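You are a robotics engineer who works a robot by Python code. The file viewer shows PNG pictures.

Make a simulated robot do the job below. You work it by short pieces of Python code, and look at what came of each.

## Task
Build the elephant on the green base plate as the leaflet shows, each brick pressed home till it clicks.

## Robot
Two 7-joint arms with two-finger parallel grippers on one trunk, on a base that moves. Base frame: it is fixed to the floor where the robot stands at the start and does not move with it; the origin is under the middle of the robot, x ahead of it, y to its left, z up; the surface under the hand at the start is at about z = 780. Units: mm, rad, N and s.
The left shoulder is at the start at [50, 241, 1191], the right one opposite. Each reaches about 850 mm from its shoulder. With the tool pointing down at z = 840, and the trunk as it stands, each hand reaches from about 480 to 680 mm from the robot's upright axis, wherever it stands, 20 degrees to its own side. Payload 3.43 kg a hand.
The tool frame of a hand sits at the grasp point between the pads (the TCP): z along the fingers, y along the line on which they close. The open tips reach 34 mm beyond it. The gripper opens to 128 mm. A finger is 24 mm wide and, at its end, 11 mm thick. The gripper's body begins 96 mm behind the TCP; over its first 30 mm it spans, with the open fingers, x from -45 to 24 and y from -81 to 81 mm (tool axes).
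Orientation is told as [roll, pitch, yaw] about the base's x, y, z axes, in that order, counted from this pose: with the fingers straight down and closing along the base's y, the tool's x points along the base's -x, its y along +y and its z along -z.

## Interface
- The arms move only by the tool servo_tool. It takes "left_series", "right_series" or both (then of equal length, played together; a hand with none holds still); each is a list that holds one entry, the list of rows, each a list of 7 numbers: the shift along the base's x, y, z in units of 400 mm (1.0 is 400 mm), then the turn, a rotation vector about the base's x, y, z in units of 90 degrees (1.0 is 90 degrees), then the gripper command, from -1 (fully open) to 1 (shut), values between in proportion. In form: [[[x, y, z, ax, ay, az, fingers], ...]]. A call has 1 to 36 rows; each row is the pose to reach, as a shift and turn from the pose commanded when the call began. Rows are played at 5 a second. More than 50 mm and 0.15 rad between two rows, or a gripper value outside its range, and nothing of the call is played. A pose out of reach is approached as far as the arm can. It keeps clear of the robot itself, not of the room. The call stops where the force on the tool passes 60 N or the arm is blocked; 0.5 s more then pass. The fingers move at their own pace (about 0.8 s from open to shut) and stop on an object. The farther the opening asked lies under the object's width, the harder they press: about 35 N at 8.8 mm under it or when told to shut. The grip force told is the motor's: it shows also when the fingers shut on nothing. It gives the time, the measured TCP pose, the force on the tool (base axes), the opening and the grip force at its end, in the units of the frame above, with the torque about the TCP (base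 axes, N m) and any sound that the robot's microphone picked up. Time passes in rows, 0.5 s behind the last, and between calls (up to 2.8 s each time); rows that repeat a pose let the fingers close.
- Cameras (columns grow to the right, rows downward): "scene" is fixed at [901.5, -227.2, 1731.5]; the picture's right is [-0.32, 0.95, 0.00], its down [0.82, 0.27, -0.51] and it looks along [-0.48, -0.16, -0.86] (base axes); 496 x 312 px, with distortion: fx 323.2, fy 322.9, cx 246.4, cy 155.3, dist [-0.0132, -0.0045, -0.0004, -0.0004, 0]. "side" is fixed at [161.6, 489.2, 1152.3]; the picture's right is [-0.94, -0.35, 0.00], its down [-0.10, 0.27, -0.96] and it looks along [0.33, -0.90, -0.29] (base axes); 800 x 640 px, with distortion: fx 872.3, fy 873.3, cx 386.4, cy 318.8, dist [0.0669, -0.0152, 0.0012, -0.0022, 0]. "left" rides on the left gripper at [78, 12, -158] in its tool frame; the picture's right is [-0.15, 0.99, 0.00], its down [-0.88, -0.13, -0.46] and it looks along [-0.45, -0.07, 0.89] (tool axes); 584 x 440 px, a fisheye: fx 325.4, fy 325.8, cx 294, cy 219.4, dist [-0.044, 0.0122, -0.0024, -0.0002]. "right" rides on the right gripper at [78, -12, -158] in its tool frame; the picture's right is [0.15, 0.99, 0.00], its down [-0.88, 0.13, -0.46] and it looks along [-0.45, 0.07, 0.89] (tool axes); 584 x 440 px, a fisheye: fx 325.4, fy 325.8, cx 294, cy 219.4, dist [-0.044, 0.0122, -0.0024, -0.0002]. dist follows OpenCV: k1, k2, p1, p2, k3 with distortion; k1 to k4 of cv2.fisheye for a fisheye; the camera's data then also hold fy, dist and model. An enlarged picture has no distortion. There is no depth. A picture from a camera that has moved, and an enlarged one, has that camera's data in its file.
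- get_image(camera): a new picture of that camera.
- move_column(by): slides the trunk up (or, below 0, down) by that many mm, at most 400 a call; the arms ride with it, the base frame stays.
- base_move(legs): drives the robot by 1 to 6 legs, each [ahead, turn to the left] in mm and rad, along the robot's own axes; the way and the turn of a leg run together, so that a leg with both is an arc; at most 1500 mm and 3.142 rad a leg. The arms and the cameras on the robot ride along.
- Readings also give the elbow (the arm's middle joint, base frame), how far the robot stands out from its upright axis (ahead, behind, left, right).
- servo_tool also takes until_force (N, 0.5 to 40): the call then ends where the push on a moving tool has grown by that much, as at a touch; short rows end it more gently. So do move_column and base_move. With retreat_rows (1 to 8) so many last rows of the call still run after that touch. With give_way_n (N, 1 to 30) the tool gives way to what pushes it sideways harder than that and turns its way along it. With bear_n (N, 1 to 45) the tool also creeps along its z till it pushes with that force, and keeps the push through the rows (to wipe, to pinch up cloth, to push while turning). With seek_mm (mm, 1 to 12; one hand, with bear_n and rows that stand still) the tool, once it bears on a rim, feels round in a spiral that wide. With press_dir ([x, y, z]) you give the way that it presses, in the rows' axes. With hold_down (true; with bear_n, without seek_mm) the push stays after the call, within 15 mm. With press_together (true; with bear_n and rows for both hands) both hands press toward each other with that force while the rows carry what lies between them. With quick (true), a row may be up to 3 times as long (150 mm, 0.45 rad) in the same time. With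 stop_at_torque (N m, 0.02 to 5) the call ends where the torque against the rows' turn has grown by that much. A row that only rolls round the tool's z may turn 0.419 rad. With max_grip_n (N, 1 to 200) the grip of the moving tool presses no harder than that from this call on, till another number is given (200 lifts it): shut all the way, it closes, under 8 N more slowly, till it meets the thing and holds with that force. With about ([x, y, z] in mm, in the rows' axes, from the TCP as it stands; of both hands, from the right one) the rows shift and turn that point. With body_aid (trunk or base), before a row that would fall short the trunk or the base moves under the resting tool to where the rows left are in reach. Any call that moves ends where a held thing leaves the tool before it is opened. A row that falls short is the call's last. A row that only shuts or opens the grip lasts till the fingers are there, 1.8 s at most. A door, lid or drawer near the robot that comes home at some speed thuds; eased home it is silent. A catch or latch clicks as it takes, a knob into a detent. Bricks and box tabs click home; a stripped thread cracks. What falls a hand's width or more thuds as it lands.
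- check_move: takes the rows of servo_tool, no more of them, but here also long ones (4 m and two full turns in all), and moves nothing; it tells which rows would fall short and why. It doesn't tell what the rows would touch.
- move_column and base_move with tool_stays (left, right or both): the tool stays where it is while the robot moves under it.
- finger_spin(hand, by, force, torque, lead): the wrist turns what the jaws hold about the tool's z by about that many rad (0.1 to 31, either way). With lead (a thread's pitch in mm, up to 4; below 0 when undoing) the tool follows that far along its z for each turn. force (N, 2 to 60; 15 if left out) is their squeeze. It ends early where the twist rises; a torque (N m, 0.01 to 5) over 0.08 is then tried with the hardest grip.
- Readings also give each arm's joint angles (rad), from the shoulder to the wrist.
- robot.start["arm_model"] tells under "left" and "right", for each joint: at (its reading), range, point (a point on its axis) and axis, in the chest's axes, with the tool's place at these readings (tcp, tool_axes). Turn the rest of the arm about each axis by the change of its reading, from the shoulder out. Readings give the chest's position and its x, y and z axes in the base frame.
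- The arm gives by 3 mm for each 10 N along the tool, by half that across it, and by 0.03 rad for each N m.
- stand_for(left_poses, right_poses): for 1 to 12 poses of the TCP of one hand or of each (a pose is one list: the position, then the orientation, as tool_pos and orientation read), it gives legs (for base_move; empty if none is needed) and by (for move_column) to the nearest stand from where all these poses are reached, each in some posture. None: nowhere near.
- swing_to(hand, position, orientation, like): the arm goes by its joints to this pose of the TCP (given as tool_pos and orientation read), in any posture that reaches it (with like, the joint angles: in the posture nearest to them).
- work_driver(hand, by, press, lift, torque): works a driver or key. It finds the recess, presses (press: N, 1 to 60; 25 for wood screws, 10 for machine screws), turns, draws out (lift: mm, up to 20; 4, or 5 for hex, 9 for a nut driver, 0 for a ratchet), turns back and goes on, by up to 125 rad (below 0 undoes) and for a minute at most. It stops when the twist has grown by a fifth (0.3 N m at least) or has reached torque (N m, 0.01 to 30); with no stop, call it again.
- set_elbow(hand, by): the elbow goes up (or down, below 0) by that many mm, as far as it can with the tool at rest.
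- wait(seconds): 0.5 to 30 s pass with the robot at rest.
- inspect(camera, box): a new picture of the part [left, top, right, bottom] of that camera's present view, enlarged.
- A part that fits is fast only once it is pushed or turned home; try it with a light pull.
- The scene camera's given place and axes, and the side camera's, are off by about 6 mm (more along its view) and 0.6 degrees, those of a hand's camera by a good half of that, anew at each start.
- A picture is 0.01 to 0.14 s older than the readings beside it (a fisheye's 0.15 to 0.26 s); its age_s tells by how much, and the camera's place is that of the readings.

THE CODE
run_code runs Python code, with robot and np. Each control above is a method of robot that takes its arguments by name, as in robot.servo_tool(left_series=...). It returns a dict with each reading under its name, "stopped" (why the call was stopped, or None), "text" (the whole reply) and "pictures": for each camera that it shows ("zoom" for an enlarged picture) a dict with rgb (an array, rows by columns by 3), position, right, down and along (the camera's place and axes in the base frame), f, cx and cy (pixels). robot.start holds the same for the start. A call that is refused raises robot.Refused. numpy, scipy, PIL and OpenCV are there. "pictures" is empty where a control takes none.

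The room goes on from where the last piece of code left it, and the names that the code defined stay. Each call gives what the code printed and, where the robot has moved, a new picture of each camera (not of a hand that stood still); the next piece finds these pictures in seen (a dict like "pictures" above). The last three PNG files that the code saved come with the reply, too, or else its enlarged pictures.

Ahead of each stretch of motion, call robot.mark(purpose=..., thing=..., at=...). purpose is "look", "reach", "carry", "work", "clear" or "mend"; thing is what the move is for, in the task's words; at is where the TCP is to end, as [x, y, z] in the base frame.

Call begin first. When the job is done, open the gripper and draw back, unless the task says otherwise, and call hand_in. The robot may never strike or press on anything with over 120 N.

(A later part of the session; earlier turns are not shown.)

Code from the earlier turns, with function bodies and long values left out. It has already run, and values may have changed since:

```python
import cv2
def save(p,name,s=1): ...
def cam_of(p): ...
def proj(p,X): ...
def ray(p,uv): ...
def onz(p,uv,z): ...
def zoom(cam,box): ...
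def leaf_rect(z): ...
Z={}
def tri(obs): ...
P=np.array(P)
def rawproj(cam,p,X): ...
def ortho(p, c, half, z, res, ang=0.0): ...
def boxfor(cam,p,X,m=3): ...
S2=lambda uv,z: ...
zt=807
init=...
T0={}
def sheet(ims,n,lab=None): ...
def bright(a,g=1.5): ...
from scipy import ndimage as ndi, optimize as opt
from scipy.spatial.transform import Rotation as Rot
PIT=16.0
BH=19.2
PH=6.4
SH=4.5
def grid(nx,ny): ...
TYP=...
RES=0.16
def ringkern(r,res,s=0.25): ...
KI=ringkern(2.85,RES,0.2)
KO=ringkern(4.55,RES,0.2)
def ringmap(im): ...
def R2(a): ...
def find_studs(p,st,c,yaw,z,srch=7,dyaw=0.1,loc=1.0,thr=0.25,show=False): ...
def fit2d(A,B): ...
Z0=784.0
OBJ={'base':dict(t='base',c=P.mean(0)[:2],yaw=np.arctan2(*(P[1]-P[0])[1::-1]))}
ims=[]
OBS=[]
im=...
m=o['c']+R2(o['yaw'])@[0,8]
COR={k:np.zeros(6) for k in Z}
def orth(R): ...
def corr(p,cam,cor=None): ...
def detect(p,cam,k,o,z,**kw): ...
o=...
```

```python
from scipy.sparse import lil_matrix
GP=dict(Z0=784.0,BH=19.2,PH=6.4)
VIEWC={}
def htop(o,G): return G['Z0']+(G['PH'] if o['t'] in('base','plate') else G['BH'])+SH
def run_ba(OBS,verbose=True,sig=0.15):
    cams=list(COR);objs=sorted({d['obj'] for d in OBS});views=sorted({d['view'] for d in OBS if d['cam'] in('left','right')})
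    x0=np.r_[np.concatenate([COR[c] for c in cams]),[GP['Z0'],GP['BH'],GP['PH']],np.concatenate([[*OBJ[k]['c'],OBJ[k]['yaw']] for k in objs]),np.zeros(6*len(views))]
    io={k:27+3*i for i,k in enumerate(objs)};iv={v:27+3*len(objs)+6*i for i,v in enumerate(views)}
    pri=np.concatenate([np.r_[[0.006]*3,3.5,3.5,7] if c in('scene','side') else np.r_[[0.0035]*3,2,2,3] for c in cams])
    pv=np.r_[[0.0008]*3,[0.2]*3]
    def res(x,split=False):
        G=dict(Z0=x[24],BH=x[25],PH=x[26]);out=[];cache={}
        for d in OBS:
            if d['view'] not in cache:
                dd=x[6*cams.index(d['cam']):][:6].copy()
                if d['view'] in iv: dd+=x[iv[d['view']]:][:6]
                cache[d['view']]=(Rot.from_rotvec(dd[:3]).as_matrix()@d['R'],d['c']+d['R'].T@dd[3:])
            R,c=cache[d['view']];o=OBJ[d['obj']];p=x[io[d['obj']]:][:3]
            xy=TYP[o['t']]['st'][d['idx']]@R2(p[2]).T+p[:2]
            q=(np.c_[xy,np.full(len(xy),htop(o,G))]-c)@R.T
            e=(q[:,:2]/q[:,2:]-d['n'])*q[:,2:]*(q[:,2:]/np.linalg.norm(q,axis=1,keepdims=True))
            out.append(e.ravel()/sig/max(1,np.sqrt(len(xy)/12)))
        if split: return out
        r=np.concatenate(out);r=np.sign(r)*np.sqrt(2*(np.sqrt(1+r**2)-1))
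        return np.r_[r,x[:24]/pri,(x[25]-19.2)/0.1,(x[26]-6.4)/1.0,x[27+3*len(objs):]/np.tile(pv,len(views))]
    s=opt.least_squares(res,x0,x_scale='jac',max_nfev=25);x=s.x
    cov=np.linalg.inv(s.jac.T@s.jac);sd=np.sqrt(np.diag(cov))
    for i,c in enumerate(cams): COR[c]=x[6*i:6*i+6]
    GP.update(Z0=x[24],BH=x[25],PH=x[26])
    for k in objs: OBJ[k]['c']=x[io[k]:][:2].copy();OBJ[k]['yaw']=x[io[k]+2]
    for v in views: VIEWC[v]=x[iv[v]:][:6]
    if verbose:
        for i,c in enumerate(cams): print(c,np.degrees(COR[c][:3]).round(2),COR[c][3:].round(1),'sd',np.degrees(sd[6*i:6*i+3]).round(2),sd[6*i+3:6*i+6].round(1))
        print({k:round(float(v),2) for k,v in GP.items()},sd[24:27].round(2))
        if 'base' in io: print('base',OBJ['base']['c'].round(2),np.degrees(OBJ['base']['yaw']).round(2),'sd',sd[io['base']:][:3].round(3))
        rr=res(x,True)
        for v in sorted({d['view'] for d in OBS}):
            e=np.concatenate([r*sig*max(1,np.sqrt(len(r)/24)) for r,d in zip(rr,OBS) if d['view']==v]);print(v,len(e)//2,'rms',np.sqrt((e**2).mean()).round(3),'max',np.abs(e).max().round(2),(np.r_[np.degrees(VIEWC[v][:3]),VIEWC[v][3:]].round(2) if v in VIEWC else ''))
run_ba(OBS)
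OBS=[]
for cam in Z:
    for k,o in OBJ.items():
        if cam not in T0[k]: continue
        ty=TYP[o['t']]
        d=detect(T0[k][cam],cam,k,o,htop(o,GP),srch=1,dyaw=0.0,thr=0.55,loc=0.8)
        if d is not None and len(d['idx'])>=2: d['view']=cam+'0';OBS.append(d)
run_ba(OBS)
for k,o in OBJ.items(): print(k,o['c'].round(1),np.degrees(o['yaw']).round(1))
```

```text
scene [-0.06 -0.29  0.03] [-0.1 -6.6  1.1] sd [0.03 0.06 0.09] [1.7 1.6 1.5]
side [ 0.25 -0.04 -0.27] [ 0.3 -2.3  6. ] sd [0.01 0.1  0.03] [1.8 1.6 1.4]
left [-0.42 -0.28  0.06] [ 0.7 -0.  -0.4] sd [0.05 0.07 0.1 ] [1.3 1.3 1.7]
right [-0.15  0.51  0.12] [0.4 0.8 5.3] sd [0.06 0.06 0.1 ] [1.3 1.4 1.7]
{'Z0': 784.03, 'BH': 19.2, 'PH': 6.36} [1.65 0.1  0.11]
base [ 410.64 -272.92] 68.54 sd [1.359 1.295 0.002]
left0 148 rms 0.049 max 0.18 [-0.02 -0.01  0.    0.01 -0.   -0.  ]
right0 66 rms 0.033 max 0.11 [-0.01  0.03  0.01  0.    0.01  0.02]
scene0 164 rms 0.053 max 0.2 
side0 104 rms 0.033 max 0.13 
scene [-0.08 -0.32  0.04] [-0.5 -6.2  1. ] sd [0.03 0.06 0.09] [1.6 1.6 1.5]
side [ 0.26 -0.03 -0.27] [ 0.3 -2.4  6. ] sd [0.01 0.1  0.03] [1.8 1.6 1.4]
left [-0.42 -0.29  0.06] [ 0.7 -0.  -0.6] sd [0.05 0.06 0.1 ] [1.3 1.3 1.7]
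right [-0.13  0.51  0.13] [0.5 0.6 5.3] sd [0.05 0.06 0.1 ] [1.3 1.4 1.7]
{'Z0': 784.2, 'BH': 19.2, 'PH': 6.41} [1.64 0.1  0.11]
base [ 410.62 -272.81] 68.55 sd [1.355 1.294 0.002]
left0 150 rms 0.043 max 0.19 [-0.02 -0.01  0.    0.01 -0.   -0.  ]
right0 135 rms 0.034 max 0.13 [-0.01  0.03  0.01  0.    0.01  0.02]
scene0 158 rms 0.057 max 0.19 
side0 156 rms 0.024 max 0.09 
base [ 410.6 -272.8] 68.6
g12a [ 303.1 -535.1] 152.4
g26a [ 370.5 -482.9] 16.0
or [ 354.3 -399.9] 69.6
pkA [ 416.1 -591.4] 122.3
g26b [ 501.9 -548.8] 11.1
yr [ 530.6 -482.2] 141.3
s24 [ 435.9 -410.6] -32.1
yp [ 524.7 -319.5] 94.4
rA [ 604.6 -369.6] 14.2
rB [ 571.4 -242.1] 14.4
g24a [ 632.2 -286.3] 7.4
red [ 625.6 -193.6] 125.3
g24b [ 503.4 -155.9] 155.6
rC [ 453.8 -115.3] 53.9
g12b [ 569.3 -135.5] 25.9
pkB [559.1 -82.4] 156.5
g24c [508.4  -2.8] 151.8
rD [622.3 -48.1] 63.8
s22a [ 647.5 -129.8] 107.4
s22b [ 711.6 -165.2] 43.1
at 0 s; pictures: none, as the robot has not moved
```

```python
AM=robot.start['arm_model']
def Rtool(yaw,roll=0,pitch=0): return Rot.from_euler('xyz',[roll,pitch,yaw]).as_matrix()@np.diag([-1.,1,-1])
def rodr(a,t):
    K=np.array([[0,-a[2],a[1]],[a[2],0,-a[0]],[-a[1],a[0],0]]);return np.eye(3)+np.sin(t)*K+(1-np.cos(t))*K@K
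ARM={h:dict(at=np.array(AM[h]['at']),lim=np.array(AM[h]['range']),P=np.array(AM[h]['point']),A=np.array(AM[h]['axis'])/np.linalg.norm(AM[h]['axis'],axis=1,keepdims=True),tcp=np.array(AM[h]['tcp']),T=orth(np.array(AM[h]['tool_axes']).T)) for h in AM}
def fk(h,q):
    M=ARM[h];R=np.eye(3);t=np.zeros(3);Ps=[];As=[]
    for i in range(7):
        Ps.append(R@M['P'][i]+t);As.append(R@M['A'][i])
        Ri=rodr(M['A'][i],q[i]-M['at'][i]);t=t+R@(M['P'][i]-Ri@M['P'][i]);R=R@Ri
    return R@M['tcp']+t,R@M['T'],np.array(Ps),np.array(As)
for h in ARM:
    p,R,Ps,As=fk(h,ARM[h]['at']);print(h,np.linalg.norm(Ps[3]-Ps[1]),np.linalg.norm(Ps[5]-Ps[3]),Ps.round(0))
S0=robot.start
def chk(h,pos,yaw,cur=None):
    cur=cur or S0
    d=(np.array(pos)-cur[h+'_tool_pos'])/400;dy=(yaw-cur[h+'_orientation'][2])/(np.pi/2)
    return robot.check_move(**{h+'_series':[[[*d,0,0,dy,0]]]})
for h in('right','left'):
  for nm,pos,yaw in [('plate',[410,-273,826],-0.374),('plate',[410,-273,826],1.196),('plate',[410,-273,826],-1.945),('plate hi',[410,-273,950],1.196),('s22b',[712,-165,822],-0.8),('rD',[622,-48,822],-0.45),('g24a',[632,-286,822],-1.44),('pkA',[416,-591,822],0.56),('g26b',[502,-549,822],0.2)]:
    print(h,nm,yaw,chk(h,pos,yaw)['text'])
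```

```text
left 310.68920161473267 300.6161006998794 [[ 50. 177.   0.]
 [ 50. 241.   0.]
 [141. 247.  18.]
 [354. 240.  62.]
 [394. 151.  72.]
 [438. -47.  86.]
 [438. -47.  31.]]
right 310.6740574943457 300.62764343952136 [[  50. -177.    0.]
 [  50. -241.    0.]
 [  53. -334.   -6.]
 [  79. -550.  -12.]
 [ 168. -556.   28.]
 [ 352. -528.  112.]
 [ 352. -528.   58.]]
right plate -0.374 every row is in reach
right plate 1.196 every row is in reach
right plate -1.945 every row is in reach
right plate hi 1.196 every row is in reach
right s22b -0.8 right hand would fall short: row 1 (row 1: the arm is stretched; short by 90.0 mm and 0.122 rad; no clear posture reaches the last pose from here; it does with the base 100.0 mm ahead and 0.0 to the left and the trunk moved by -150.0; with body_aid the robot looks for a place from which the rows are in reach)
right rD -0.45 right hand would fall short: row 1 (row 1: the arm would meet the other arm; short by 33.0 mm and 0.017 rad; the last pose is in reach with the trunk moved by -200.0 mm; with body_aid the robot looks for a place from which the rows are in reach)
right g24a -1.44 every row is in reach
right pkA 0.56 every row is in reach
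right g26b 0.2 every row is in reach
left plate -0.374 left hand would fall short: row 1 (row 1: the arm would meet the robot's body; short by 157.0 mm and 0.192 rad; no clear posture reaches the last pose from here; with body_aid the robot looks for a place from which the rows are in reach)
left plate 1.196 left hand would fall short: row 1 (row 1: the arm would meet the robot's body; short by 157.0 mm and 0.611 rad; no clear posture reaches the last pose from here; with body_aid the robot looks for a place from which the rows are in reach)
left plate -1.945 left hand would fall short: row 1 (row 1: the arm would meet the robot's body; short by 156.0 mm and 0.96 rad; no clear posture reaches the last pose from here; with body_aid the robot looks for a place from which the rows are in reach)
left plate hi 1.196 left hand would fall short: row 1 (row 1: the arm would meet the robot's body; short by 122.0 mm and 0.611 rad; no clear posture reaches the last pose from here; it does with the tool turned by [-0.489, -0.209, 0.0] rad about the base axes; with body_aid the robot looks for a place from which the rows are in reach)
left s22b -0.8 left hand would fall short: row 1 (row 1: the arm would meet the robot's body; short by 228.0 mm and 0.489 rad; no clear posture reaches the last pose from here; with body_aid the robot looks for a place from which the rows are in reach)
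left rD -0.45 left hand would fall short: row 1 (row 1: the arm is stretched; short by 71.0 mm and 0.105 rad; no clear posture reaches the last pose from here; it does with the base 100.0 mm ahead and 0.0 to the left and the trunk moved by -150.0; it does with the tool turned by [-0.227, -0.471, 0.0] rad about the base axes; with body_aid the robot looks for a place from which the rows are in reach)
left g24a -1.44 left hand would fall short: row 1 (row 1: the arm would meet the robot's body; short by 255.0 mm and 0.977 rad; no clear posture reaches the last pose from here; with body_aid the robot looks for a place from which the rows are in reach)
left pkA 0.56 left hand would fall short: row 1 (row 1: the arm would meet the robot's body; short by 471.0 mm and 0.454 rad; no clear posture reaches the last pose from here; with body_aid the robot looks for a place from which the rows are in reach)
left g26b 0.2 left hand would fall short: row 1 (row 1: the arm would meet the robot's body; short by 441.0 mm and 0.175 rad; no clear posture reaches the last pose from here; with body_aid the robot looks for a place from which the rows are in reach)
at 0 s; pictures: scene, side
```

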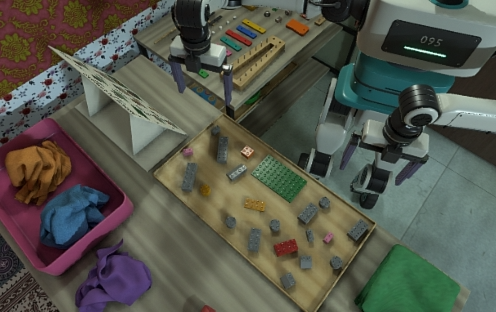

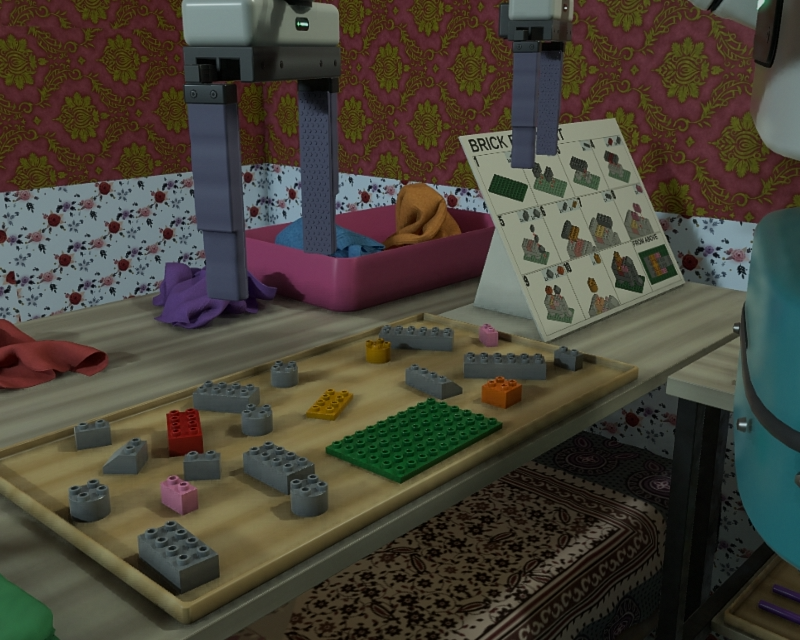

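```python
zs=corr(zoom('scene',[130,0,420,230]),'scene');save(bright(zs['rgb']),'a.png',3)
zt_=corr(Z['scene'],'scene')
UA=OBJ['base']['yaw']
im=ortho(zt_,(510,-315),(380,230),GP['Z0']+12,0.4,UA);save(bright(im),'b.png')
zd=corr(zoom('side',[400,100,800,640]),'side');save(bright(zd['rgb']),'c.png',2)
```

```text
at 0 s; pictures: a.png, b.png, c.png
```

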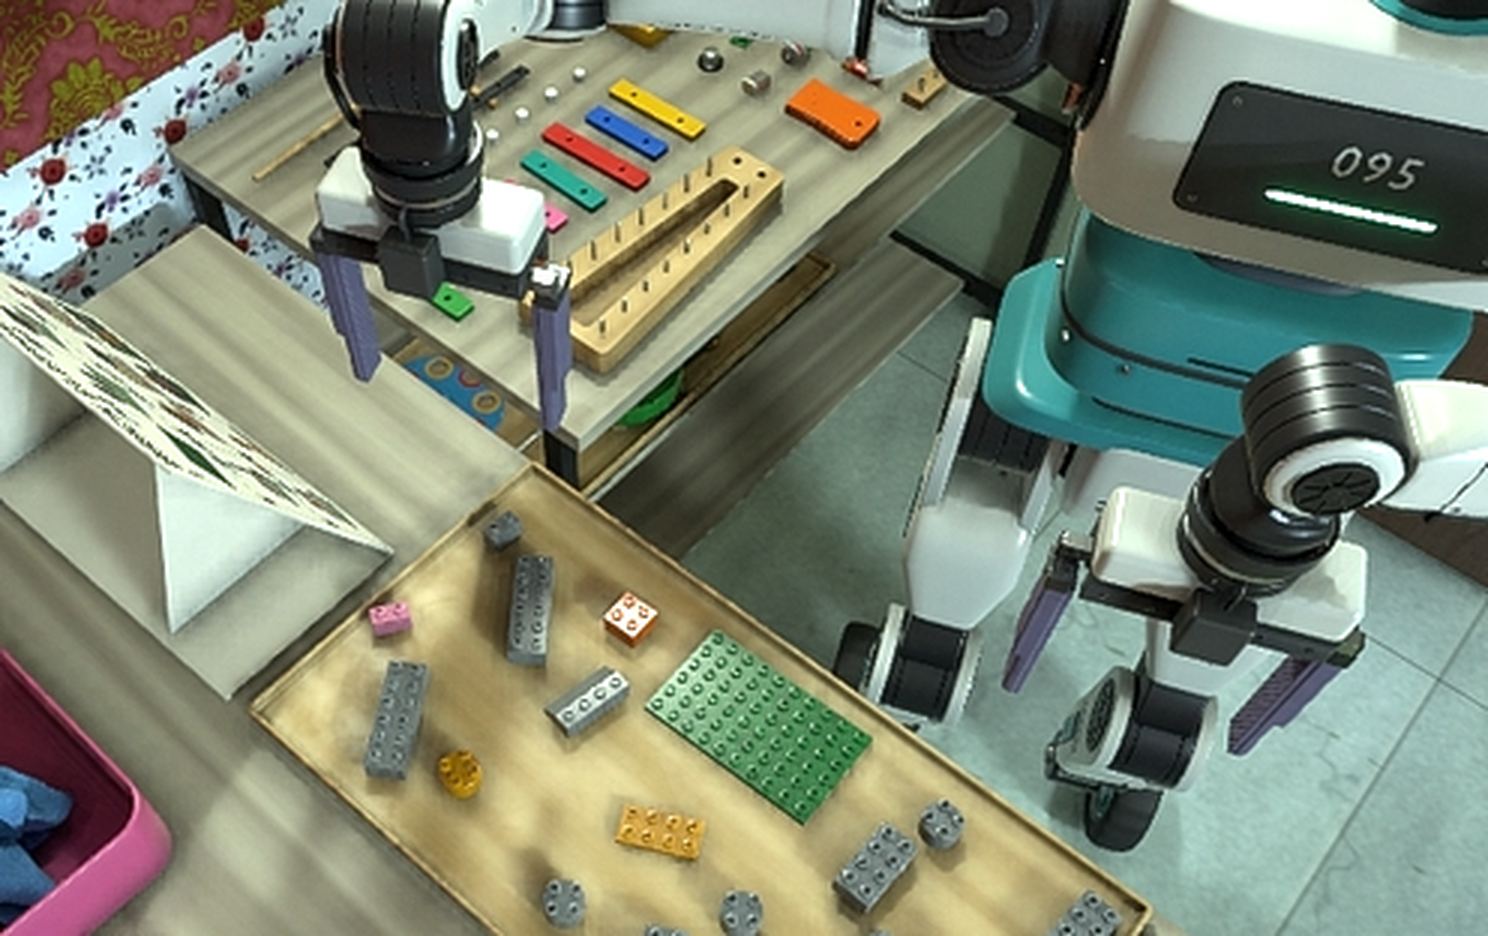

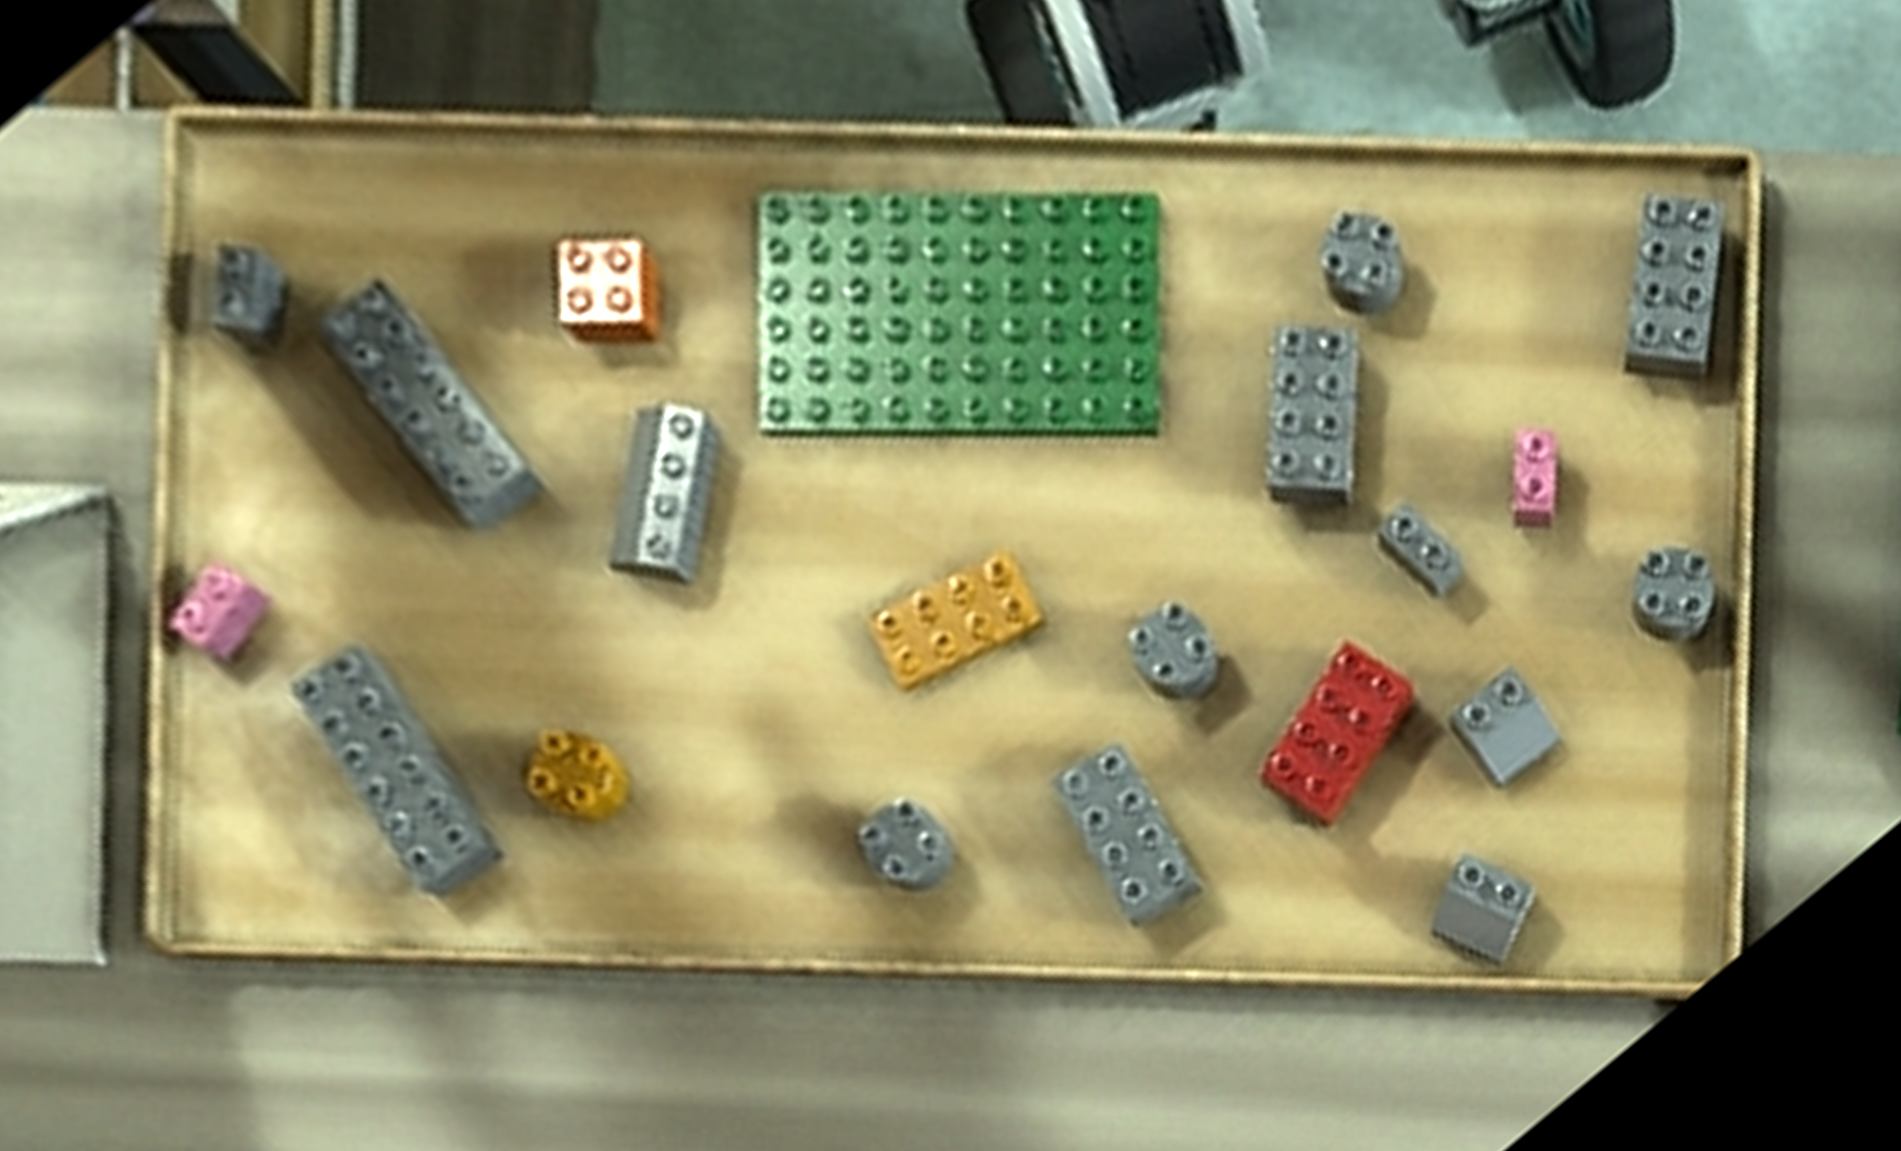

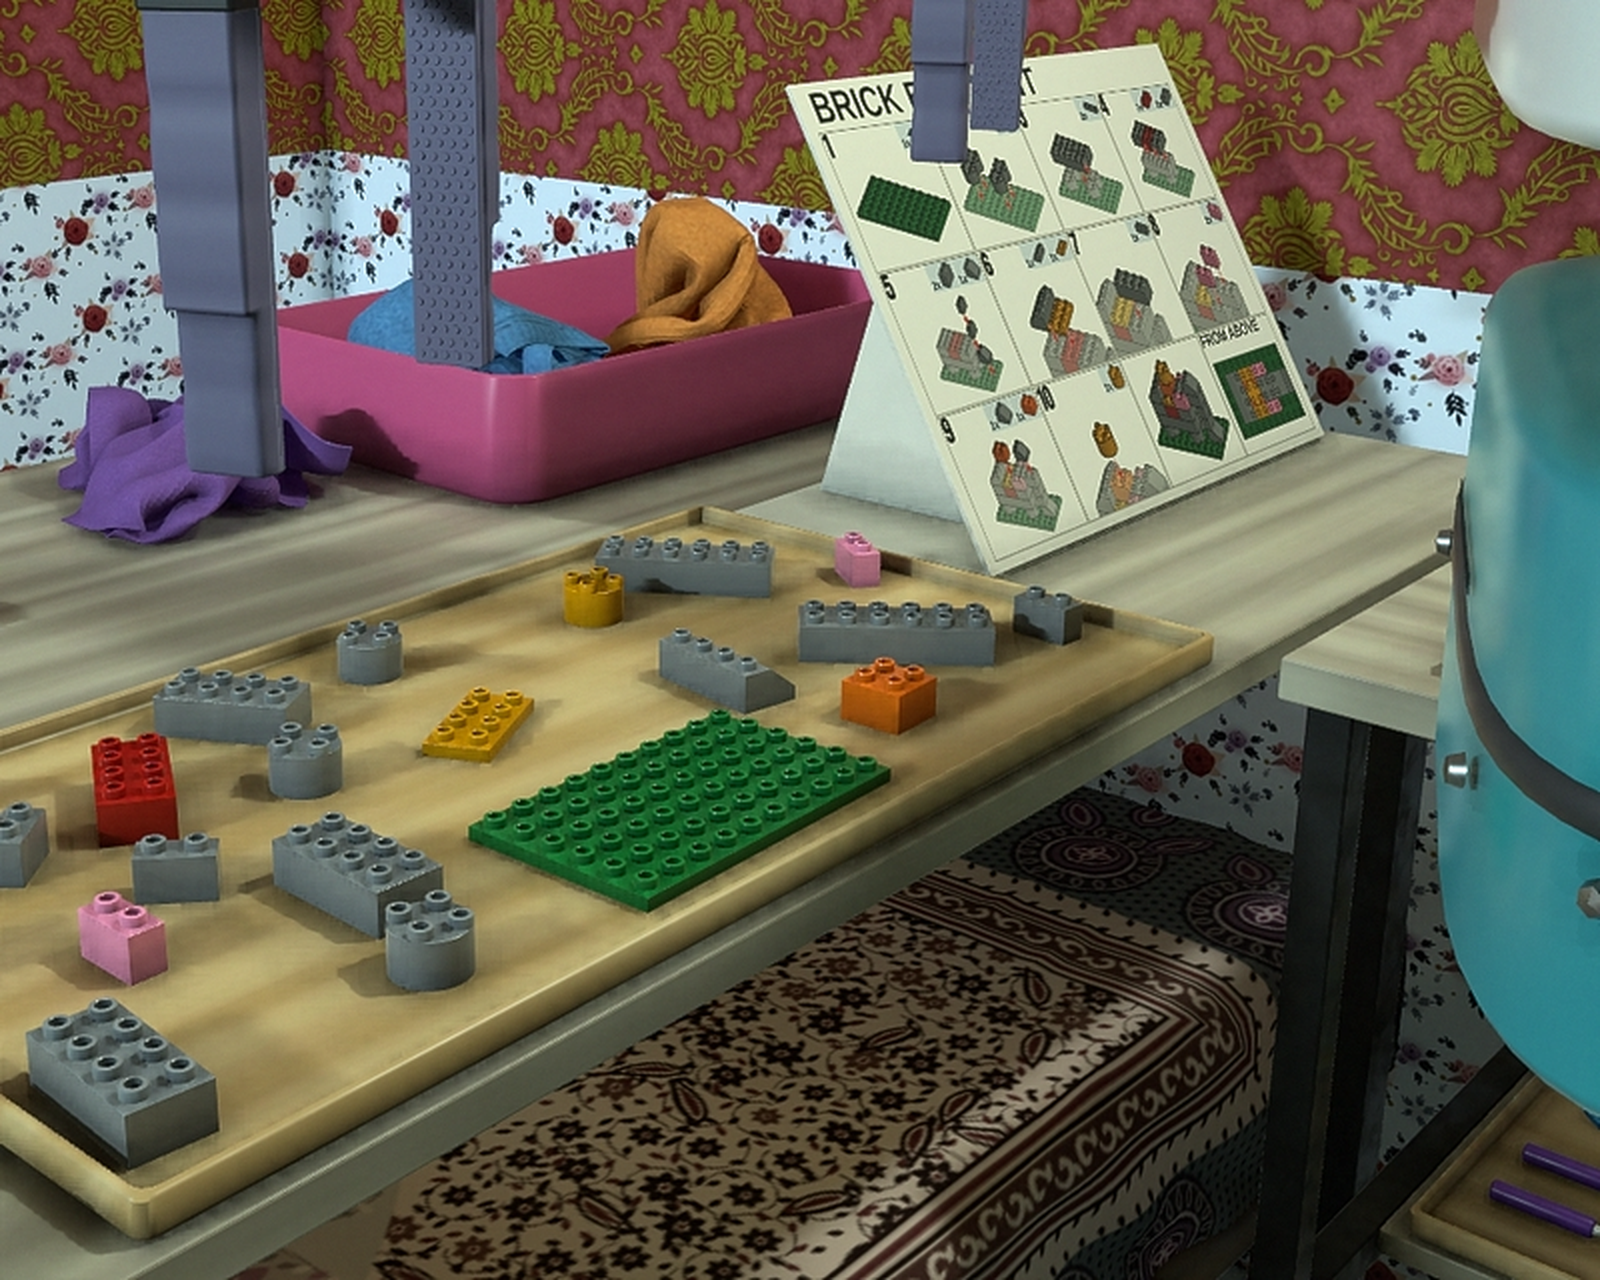

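```python
a3=lambda u,v:(zs,((u+0.5)/3-0.5,(v+0.5)/3-0.5));c2=lambda u,v:(zd,((u+0.5)/2-0.5,(v+0.5)/2-0.5))
print('tray corner near-right top',tri([a3(531,463),c2(1208,634)]))
print('tray corner far-right top',tri([a3(250,708),c2(699,506)]))
print('leaflet BL',tri([a3(390,551),c2(990,571)]))
print('side table corner',tri([a3(580,441),c2(1281,660)]))
zsc=corr(zoom('scene',[0,20,220,190]),'scene');save(bright(zsc['rgb']),'a.png',2)
print('side table edge',onz(zs,[a3(580,441)[1],a3(960,100)[1]],790))
print('wheels',onz(zs,[a3(1115,845)[1],a3(850,680)[1]],40))
def oxy(px,py): return np.array([510,-315])+R2(UA)@np.array([px*0.4-380,230-py*0.4])
RIM=np.array([oxy(180,122),oxy(1748,160),oxy(1730,990),oxy(160,940)]);print(RIM)
# inverse kinematics with a chosen swivel
def ik(h,p,R,q0,it=60,w=None):
    q=np.array(q0,float);lim=ARM[h]['lim']
    for _ in range(it):
        pp,RR,Ps,As=fk(h,q);e=np.r_[(p-pp)/300,Rot.from_matrix(R@RR.T).as_rotvec()]
        J=np.r_[np.cross(As,pp-Ps).T/300,As.T]
        Ji=J.T@np.linalg.inv(J@J.T+1e-4*np.eye(6))
        g=np.maximum(0,lim[:,0]+0.3-q)-np.maximum(0,q-lim[:,1]+0.3)
        dq=Ji@e+(np.eye(7)-Ji@J)@g*0.5;dq*=min(1,0.3/(np.abs(dq).max()+1e-9));q=np.clip(q+dq,lim[:,0],lim[:,1])
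        if np.abs(dq).max()<1e-4: break
    pp,RR,Ps,As=fk(h,q)
    return q,np.linalg.norm(p-pp),Ps
def inchest(p,yaw,b):
    q=R2(-b[2])@(np.array(p[:2])-b[:2]);return np.array([q[0],q[1],p[2]-b[3]]),Rtool(yaw-b[2])
for b in([0,0,0.45,1191],[50,10,0.35,1191],[110,0,0,1191],[50,10,0.35,1120]):
    print(b);q=ARM['right']['at']
    for nm,pos,yaw in [('rA',[605,-370,822],0.25),('plate',[410,-273,826],-0.374),('plate',[410,-273,826],1.196),('plate',[410,-273,826],-1.945),('plate hi',[410,-273,950],1.196),('s22b',[712,-165,822],-0.8),('rD',[622,-48,822],-0.45),('g24c',[508,-3,822],1.08),('pkA',[416,-591,822],0.56),('g12a',[303,-535,822],1.09),('g26b',[502,-549,822],0.2)]:
        q,e,Ps=ik('right',*inchest(pos,yaw,np.array(b,float)),q);print('  ',nm,yaw,q.round(2),round(e,1),Ps[3].round(0))
```

```text
tray corner near-right top (array([ 224.06281951, -538.18905829,  793.84655276]), array([0.1, 0.1]))
tray corner far-right top (array([ 531.50025333, -665.60192588,  795.01311882]), array([0.8, 0.8]))
leaflet BL (array([ 348.67043313, -624.10283501,  786.27077205]), array([0.3, 0.3]))
side table corner (array([ 187.75588878, -503.70043261,  796.72926712]), array([0.4, 0.4]))
side table edge [[ 183.13279482 -505.50525359  790.        ]
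 [-406.88508235 -264.27755792  790.        ]]
wheels [[  52.37273643  210.45007027   40.        ]
 [ -85.14671082 -196.80430298   40.        ]]
[[ 228.72958743 -535.41868118]
 [ 472.20712483   42.79370954]
 [ 778.58548615  -85.30055152]
 [ 530.34780735 -662.50247011]]
[0, 0, 0.45, 1191]
   rA 0.25 [ 0.29  1.3  -0.4   1.33  1.34 -1.42  0.07] 0.0 [  93. -538.  -82.]
   plate -0.374 [-0.25  1.98 -0.56  2.25  1.37 -0.69  1.52] 0.0 [  94. -530.  105.]
   plate 1.196 [-0.42  2.11 -0.49  2.24  1.4  -0.54  0.  ] 0.0 [ 127. -512.  131.]
   plate -1.945 [ 0.42  1.78 -1.06  2.25  1.3  -0.96  3.  ] 0.0 [  40. -548.   46.]
   plate hi 1.196 [ 0.56  2.04 -0.82  2.35  1.72 -1.15 -0.3 ] 0.0 [  -6. -524.  116.]
   s22b -0.8 [ 0.98  0.64 -0.62  0.79  0.85 -1.6   1.16] 0.0 [ 271. -417. -129.]
   rD -0.45 [ 0.85  0.61 -0.73  1.29  0.91 -1.71  1.28] 0.0 [ 255. -409. -162.]
   g24c 1.08 [ 0.82  0.71 -0.98  1.72  1.04 -1.69  0.18] 0.0 [ 238. -429. -160.]
   pkA 0.56 [ 0.6   1.95 -1.63  1.39  2.28 -0.75 -1.  ] 0.0 [  -5. -537.   78.]
   g12a 1.09 [ 0.62  2.2  -1.85  1.87  2.1  -0.46 -1.4 ] 0.0 [ -51. -504.  131.]
   g26b 0.2 [ 0.33  1.79 -1.19  1.26  2.15 -0.88 -0.44] 0.0 [  41. -548.   50.]
[50, 10, 0.35, 1191]
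   rA 0.25 [ 0.29  1.29 -0.42  1.48  1.31 -1.43  0.13] 0.0 [  94. -536.  -86.]
   plate -0.374 [-0.18  1.86 -0.56  2.34  1.23 -0.84  1.57] 0.0 [  81. -541.   75.]
   plate 1.196 [-0.39  2.   -0.43  2.34  1.24 -0.69  0.08] 0.0 [ 114. -526.  107.]
   plate -1.945 [ 0.56  1.72 -1.18  2.34  1.2  -1.04  3.  ] 0.0 [  42. -550.   28.]
   plate hi 1.196 [ 0.68  1.96 -0.86  2.46  1.65 -1.24 -0.25] 0.0 [  -5. -533.   90.]
   s22b -0.8 [ 0.94  0.66 -0.76  1.04  0.96 -1.62  1.3 ] 0.0 [ 263. -421. -138.]
   rD -0.45 [ 0.86  0.6  -0.87  1.43  0.97 -1.71  1.39] 0.0 [ 260. -403. -163.]
   g24c 1.08 [ 0.89  0.65 -1.13  1.82  1.05 -1.68  0.29] 0.0 [ 254. -415. -156.]
   pkA 0.56 [ 0.61  1.96 -1.59  1.49  2.15 -0.74 -0.95] 0.0 [  -7. -536.   80.]
   g12a 1.09 [ 0.63  2.2  -1.83  1.92  1.98 -0.46 -1.36] 0.0 [ -53. -503.  132.]
   g26b 0.2 [ 0.39  1.8  -1.18  1.39  2.02 -0.88 -0.37] 0.0 [  37. -547.   52.]
[110, 0, 0, 1191]
   rA 0.25 [ 0.7   0.8  -0.64  1.46  0.98 -1.7   0.09] 0.0 [ 208. -455. -161.]
   plate -0.374 [ 0.25  1.03 -0.6   2.31  0.99 -1.71  1.3 ] 0.0 [ 107. -502. -159.]
   plate 1.196 [ 0.43  1.13 -0.82  2.31  1.05 -1.6  -0.2 ] 0.0 [ 122. -516. -126.]
   plate -1.945 [ 0.15  0.95 -0.47  2.31  0.94 -1.79  2.81] 0.0 [  97. -488. -183.]
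   plate hi 1.196 [ 1.01  1.25 -0.99  2.42  1.5  -1.73 -0.08] 0.0 [ 151. -530.  -50.]
   s22b -0.8 [ 1.14  0.23 -1.07  0.84  1.   -1.56  1.31] 0.0 [ 331. -296. -120.]
   rD -0.45 [ 1.04  0.18 -1.16  1.25  0.98 -1.66  1.38] 0.0 [ 320. -279. -149.]
   g24c 1.08 [ 1.08  0.23 -1.42  1.66  1.09 -1.64  0.29] 0.0 [ 321. -293. -143.]
   pkA 0.56 [ 0.83  1.67 -1.33  1.6   1.63 -1.07 -0.63] 0.0 [  45. -552.   11.]
   g12a 1.09 [ 0.73  1.98 -1.51  2.04  1.53 -0.79 -1.  ] 0.0 [ -20. -533.   79.]
   g26b 0.2 [ 0.86  1.41 -1.18  1.47  1.49 -1.26 -0.15] 0.0 [ 107. -544.  -38.]
[50, 10, 0.35, 1120]
   rA 0.25 [ 0.27  1.32 -0.21  1.56  1.32 -1.63  0.14] 0.0 [  91. -540.  -74.]
   plate -0.374 [-0.8   1.14  0.71  2.44  1.27 -1.71  1.27] 0.0 [ -23. -528.  -93.]
   plate 1.196 [-0.85  1.17  0.74  2.44  1.29 -1.67 -0.29] 0.0 [ -23. -532.  -83.]
   plate -1.945 [-0.73  1.11  0.67  2.44  1.26 -1.75  2.83] 0.0 [ -24. -524. -105.]
   plate hi 1.196 [-0.91  1.32  1.28  2.43  1.75 -1.92 -0.18] 0.0 [   8. -546.  -40.]
   s22b -0.8 [-1.15  2.53  0.51  1.13  2.3  -1.04  1.28] 23.4 [ 293. -412.   89.]
   rD -0.45 [-1.15  2.57  0.71  1.51  2.02 -1.    1.46] 8.1 [ 300. -399.   95.]
   g24c 1.08 [-1.14  2.57  0.81  1.9   1.8  -0.98  0.41] 6.8 [ 299. -398.  100.]
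   pkA 0.56 [-0.9   0.9   1.24  1.56  1.16 -1.78 -0.87] 0.0 [ -85. -496. -116.]
   g12a 1.09 [-1.    0.51  1.4   2.    1.16 -1.88 -1.39] 0.0 [-167. -409. -145.]
   g26b 0.2 [-0.75  1.12  0.98  1.47  1.22 -1.71 -0.32] 0.0 [ -24. -527.  -96.]
at 0 s; pictures: a.png
```

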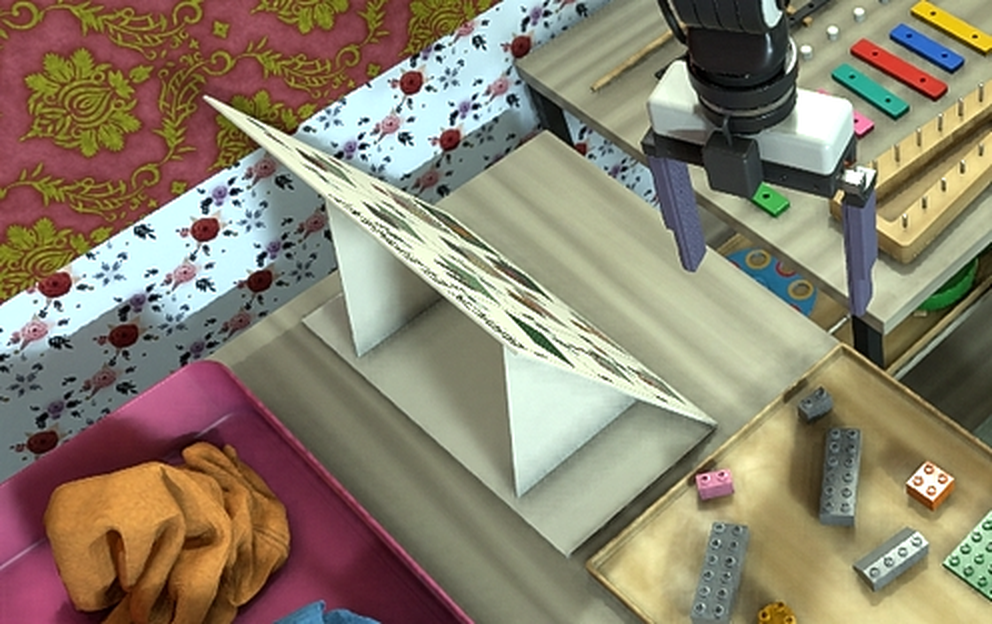

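```python
print('leaflet TL',tri([(zsc,(516/2,355/2)),c2(787,85)]),'TR',tri([(zsc,(205/2,97/2)),c2(1157,44)]))
def tool_of(rd,h):
    o=rd[h+'_orientation'];return np.array(rd[h+'_tool_pos'],float),Rtool(o[2],o[0],o[1])
def finger_pts(w,s): # tip box of one finger in tool axes
    return np.array([[x,s*(w/2+y),z] for z in(34,4) for x,y in((-12,0),(12,0),(12,11),(-12,11))],float)
def draw(p,X,edges,s=1,col=(255,0,255),im=None,g=1.6):
    if im is None: im=cv2.resize(bright(p['rgb'],g),None,fx=s,fy=s,interpolation=cv2.INTER_CUBIC)
    uv=(proj(p,X)+0.5)*s-0.5
    for a,b in edges: cv2.line(im,tuple((uv[a]*16).astype(int)),tuple((uv[b]*16).astype(int)),col,1,cv2.LINE_AA,4)
    return im
FE=[(0,1),(1,2),(2,3),(3,0),(0,4),(1,5),(2,6),(3,7)]
ims=[];FZ={}
for cam,h in(('side','left'),('side','right'),('right','right')):
  for s in(1,-1):
    p,R=tool_of(S0,h);X=finger_pts(128.2,s)@R.T+p
    z=corr(zoom(cam,boxfor(cam,Z[cam],X,12)),cam);FZ[cam,h,s]=z
    ims.append(draw(z,X,FE,640/z['rgb'].shape[0]))
save(sheet(ims,2),'a.png')
```

```text
leaflet TL (array([ 487.00186479, -679.32097876, 1043.56398566]), array([0.9, 0.9])) TR (array([  324.01177052, -1064.85310819,  1043.13672524]), array([1., 1.]))
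at 0 s; pictures: a.png
```

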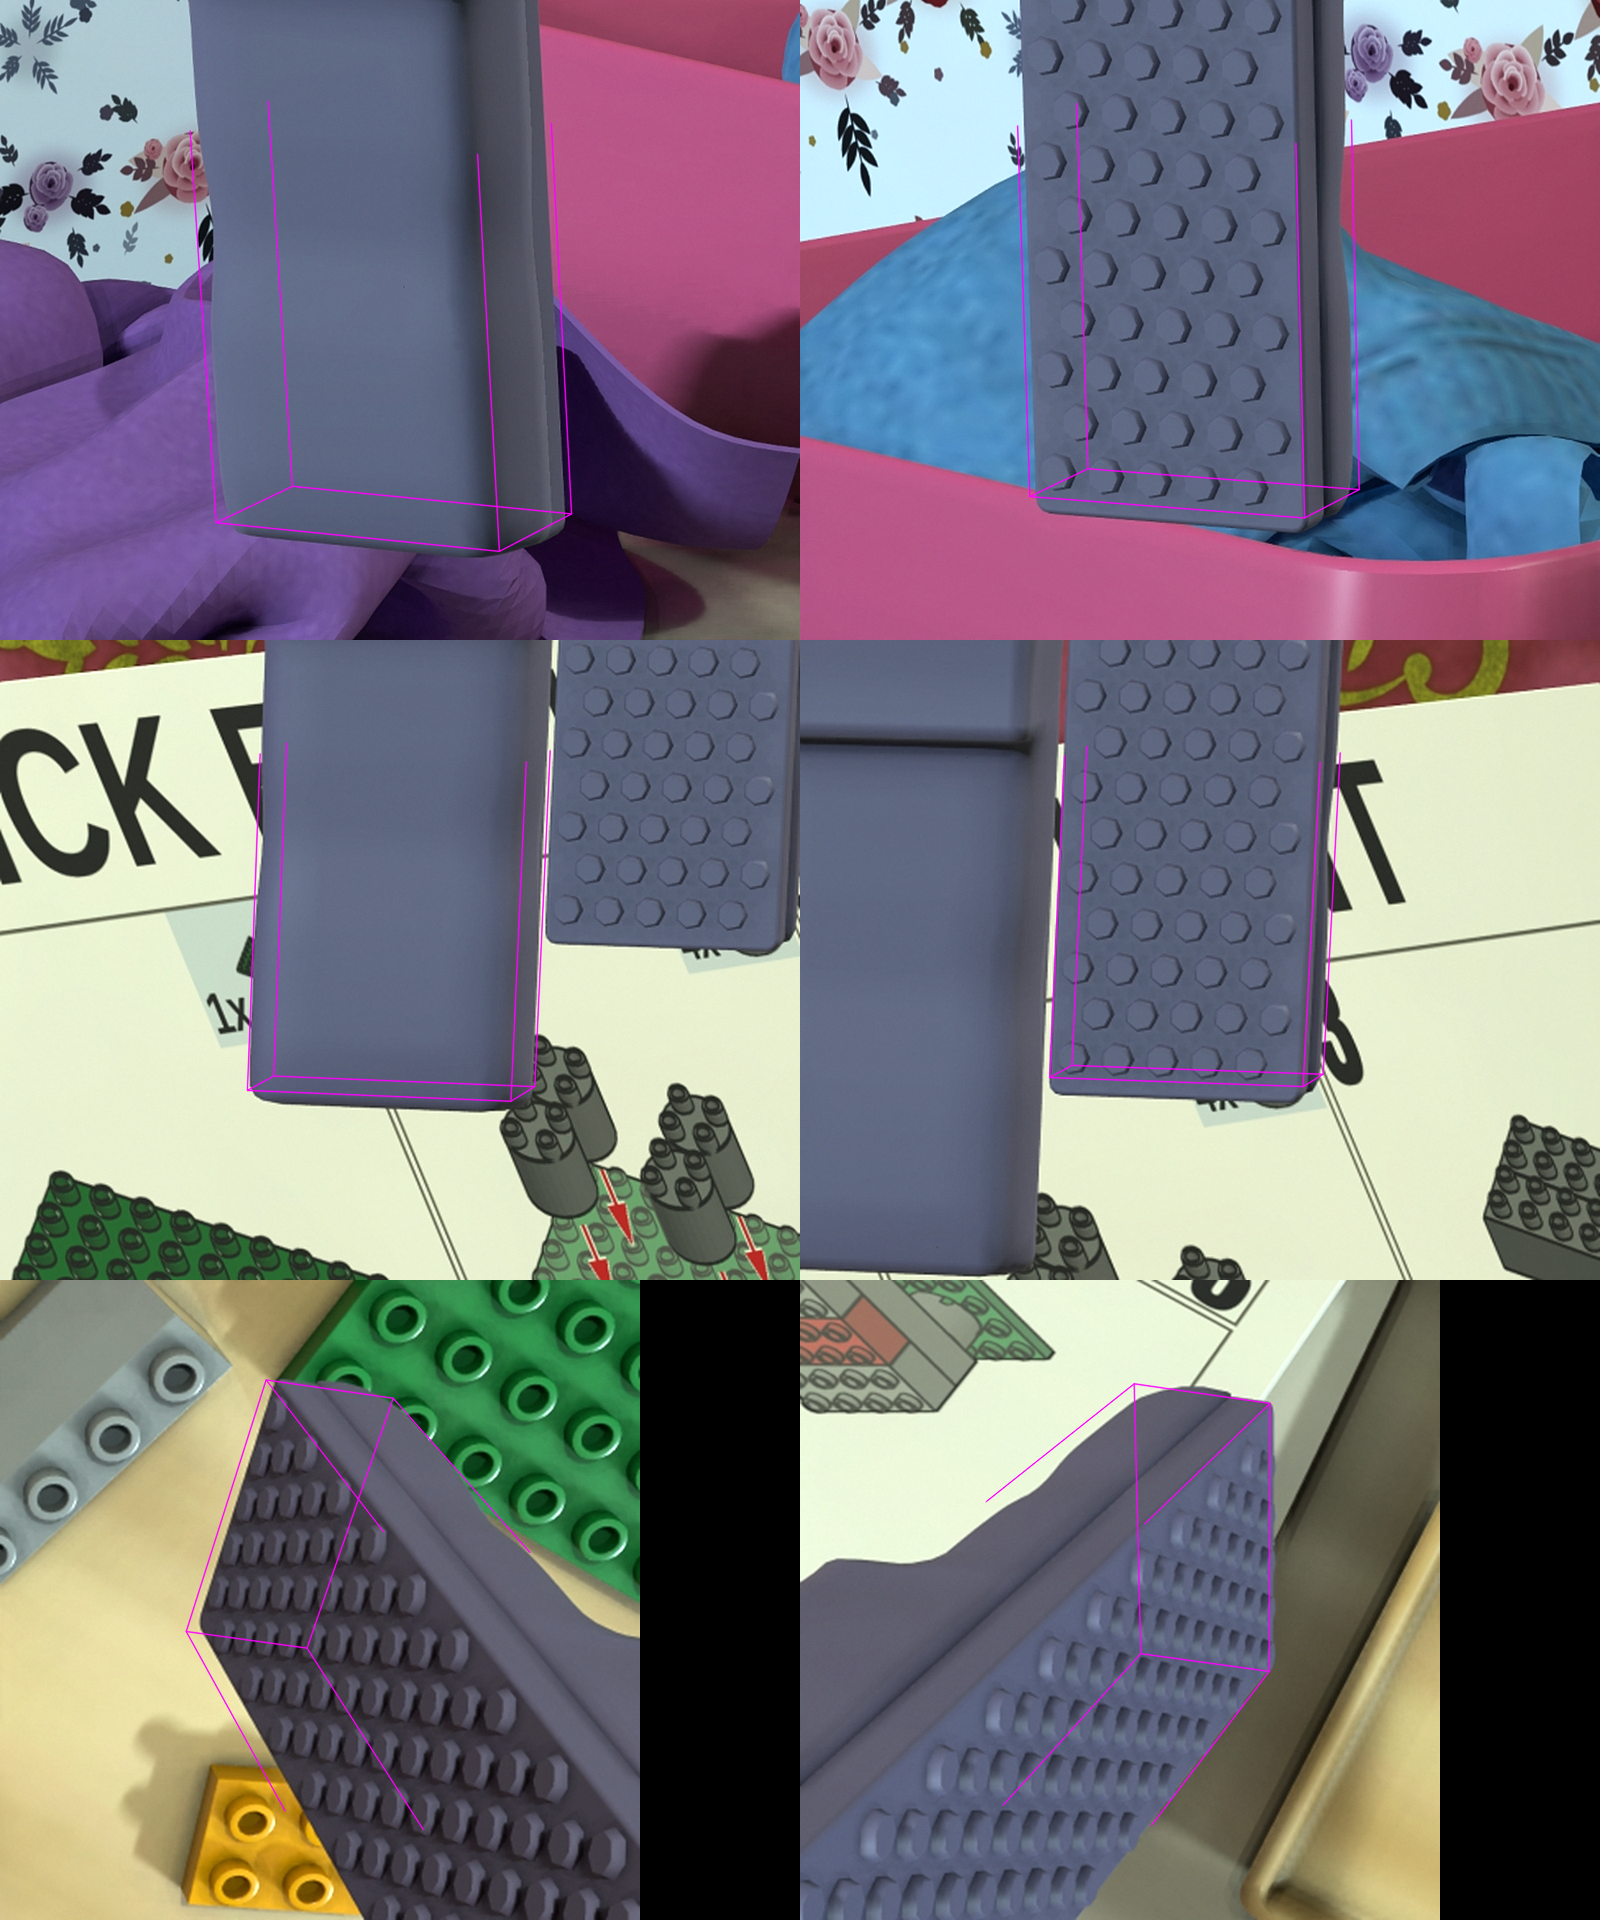

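```python
rad=np.radians;deg=np.degrees
def wrap(a,p=2*np.pi): return (a+p/2)%p-p/2
# name, step, i, j, bottom height over plate top, brick yaw on plate (deg), tool yaw at pick (approx deg), grip width, tip height over brick bottom
PLAN=[('rA',2,1.5,1.5,0,14.2,-90,32,6.5),('rB',2,1.5,3.5,0,14.4,-90,32,6.5),('rD',2,5.5,1.5,0,63.8,0,32,6.5),('rC',2,5.5,3.5,0,-36.1,-90,32,6.5),
('g26b',3,3.5,1.5,BH,11.1,0,32,5),('g26a',3,3.5,3.5,BH,-74,-90,96,5),
('g24b',4,1.5,2.5,2*BH,65.6,0,64,4),('red',4,3.5,2.5,2*BH,35.3,0,64,4),('g24c',4,5.5,2.5,2*BH,61.8,0,64,4),
('s22b',5,8.5,2.5,0,-46.9,0,32,6),('g12b',5,8,2.5,BH,115.9,0,32,4),('g12a',5,8,2.5,2*BH,62.4,0,32,4),
('s24',6,1.5,2.5,3*BH,57.9,0,64,3),('yp',6,3.5,2.5,3*BH,4.4,0,64,1),
('g24a',7,6.5,2.5,3*BH,7.4,0,32,6.5),
('pkA',8,5.5,1,3*BH,32.3,-90,32,12),('pkB',8,5.5,4,3*BH,66.5,-90,32,12),
('s22a',9,7.5,2.5,4*BH,17.4,0,32,3),('or',9,3.5,2.5,3*BH+PH,69.6,0,32,6.5),('yr',10,3.5,2.5,4*BH+PH,51.3,0,32,4)]
PL={p[0]:dict(step=p[1],i=p[2],j=p[3],zb=p[4],psi=rad(p[5]),ppsi=rad(p[6]),w=p[7],tip=p[8]) for p in PLAN}
def outline(o,n=None):
    sx,sy=TYP[o['t']]['sz']
    if o['t']=='round': q=16*np.c_[np.cos(np.arange(24)*np.pi/12),np.sin(np.arange(24)*np.pi/12)]
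    else: q=np.array([[-sx,-sy],[sx,-sy],[sx,sy],[-sx,sy]])/2
    return q@R2(o['yaw']).T+o['c']
def dense(Pg):
    return np.concatenate([np.linspace(Pg[i],Pg[(i+1)%len(Pg)],30) for i in range(len(Pg))])
def pdist(A,B):
    return min(min(-cv2.pointPolygonTest(A.astype(np.float32),tuple(map(float,q)),True) for q in B),min(-cv2.pointPolygonTest(B.astype(np.float32),tuple(map(float,q)),True) for q in A))
def fingers2d(c,psi,w):
    return [np.array([[-12,s*w/2],[12,s*w/2],[12,s*(w/2+12)],[-12,s*(w/2+12)]])@R2(psi).T+c for s in(1,-1)]
left=set(OBJ)
for k,p in PL.items():
    left.discard(k);F=fingers2d(OBJ[k]['c'],p['psi'],p['w']+12)
    d=sorted((round(min(pdist(f,outline(OBJ[m])) for f in F),1),m) for m in left)[:2]
    rim=min(cv2.pointPolygonTest(RIM.astype(np.float32),tuple(map(float,q)),True) for f in F for q in f)
    print(k,d,'rim',round(rim,1))
def plate_xy(i,j,b=None):
    b=b or OBJ['base'];return b['c']+R2(b['yaw'])@np.array([(i-4.5)*PIT,(j-2.5)*PIT])
def chk_b(pos,yaw,b):
    q=R2(-b[2])@(np.array(pos[:2])-b[:2]);t=chk('right',[q[0],q[1],pos[2]],yaw-b[2])['text'];return 'ok' if t.startswith('every') else t[40:200]
for b in([0,0,0.45],[30,6,0.42]):
  b=np.array(b,float);print(b)
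  for k,p in PL.items():
    a=[chk_b([*OBJ[k]['c'],z],p['psi'],b) for z in(820,900)]+[chk_b([*plate_xy(p['i'],p['j']),826+p['zb']+z],UA+p['ppsi'],b) for z in(0,50)]
    if set(a)!={'ok'}: print(k,a)
```

```text
rA [(28.0, 'g24a'), (42.1, 'yp')] rim 17.3
rB [(7.3, 'g24a'), (31.2, 'yp')] rim 98.1
rD [(37.3, 's22a'), (37.9, 'pkB')] rim 11.9
rC [(22.7, 'g24b'), (46.5, 'base')] rim 24.9
g26b [(22.9, 'yr'), (67.2, 'pkA')] rim 42.0
g26a [(15.3, 'g12a'), (22.8, 's24')] rim 51.4
g24b [(16.4, 'g12b'), (41.6, 'red')] rim 55.6
red [(19.4, 'g12b'), (24.3, 's22a')] rim 48.9
g24c [(31.7, 'pkB'), (90.7, 'g12b')] rim 0.1
s22b [(36.9, 's22a'), (76.6, 'g24a')] rim 5.4
g12b [(23.2, 'pkB'), (24.9, 's22a')] rim 93.6
g12a [(74.4, 'pkA'), (113.7, 'or')] rim 14.4
s24 [(12.8, 'or'), (18.0, 'base')] rim 91.2
yp [(42.7, 'base'), (64.9, 'g24a')] rim 106.8
g24a [(101.2, 's22a'), (136.8, 'base')] rim 27.4
pkA [(127.2, 'yr'), (142.8, 'or')] rim -8.1
pkB [(43.4, 's22a'), (140.4, 'base')] rim 69.5
s22a [(169.2, 'base'), (320.9, 'yr')] rim 57.8
or [(46.3, 'base'), (144.0, 'yr')] rim 28.7
yr [(121.8, 'base')] rim 35.0
[0.   0.   0.45]
[30.    6.    0.42]
at 0 s; pictures: scene, side
```

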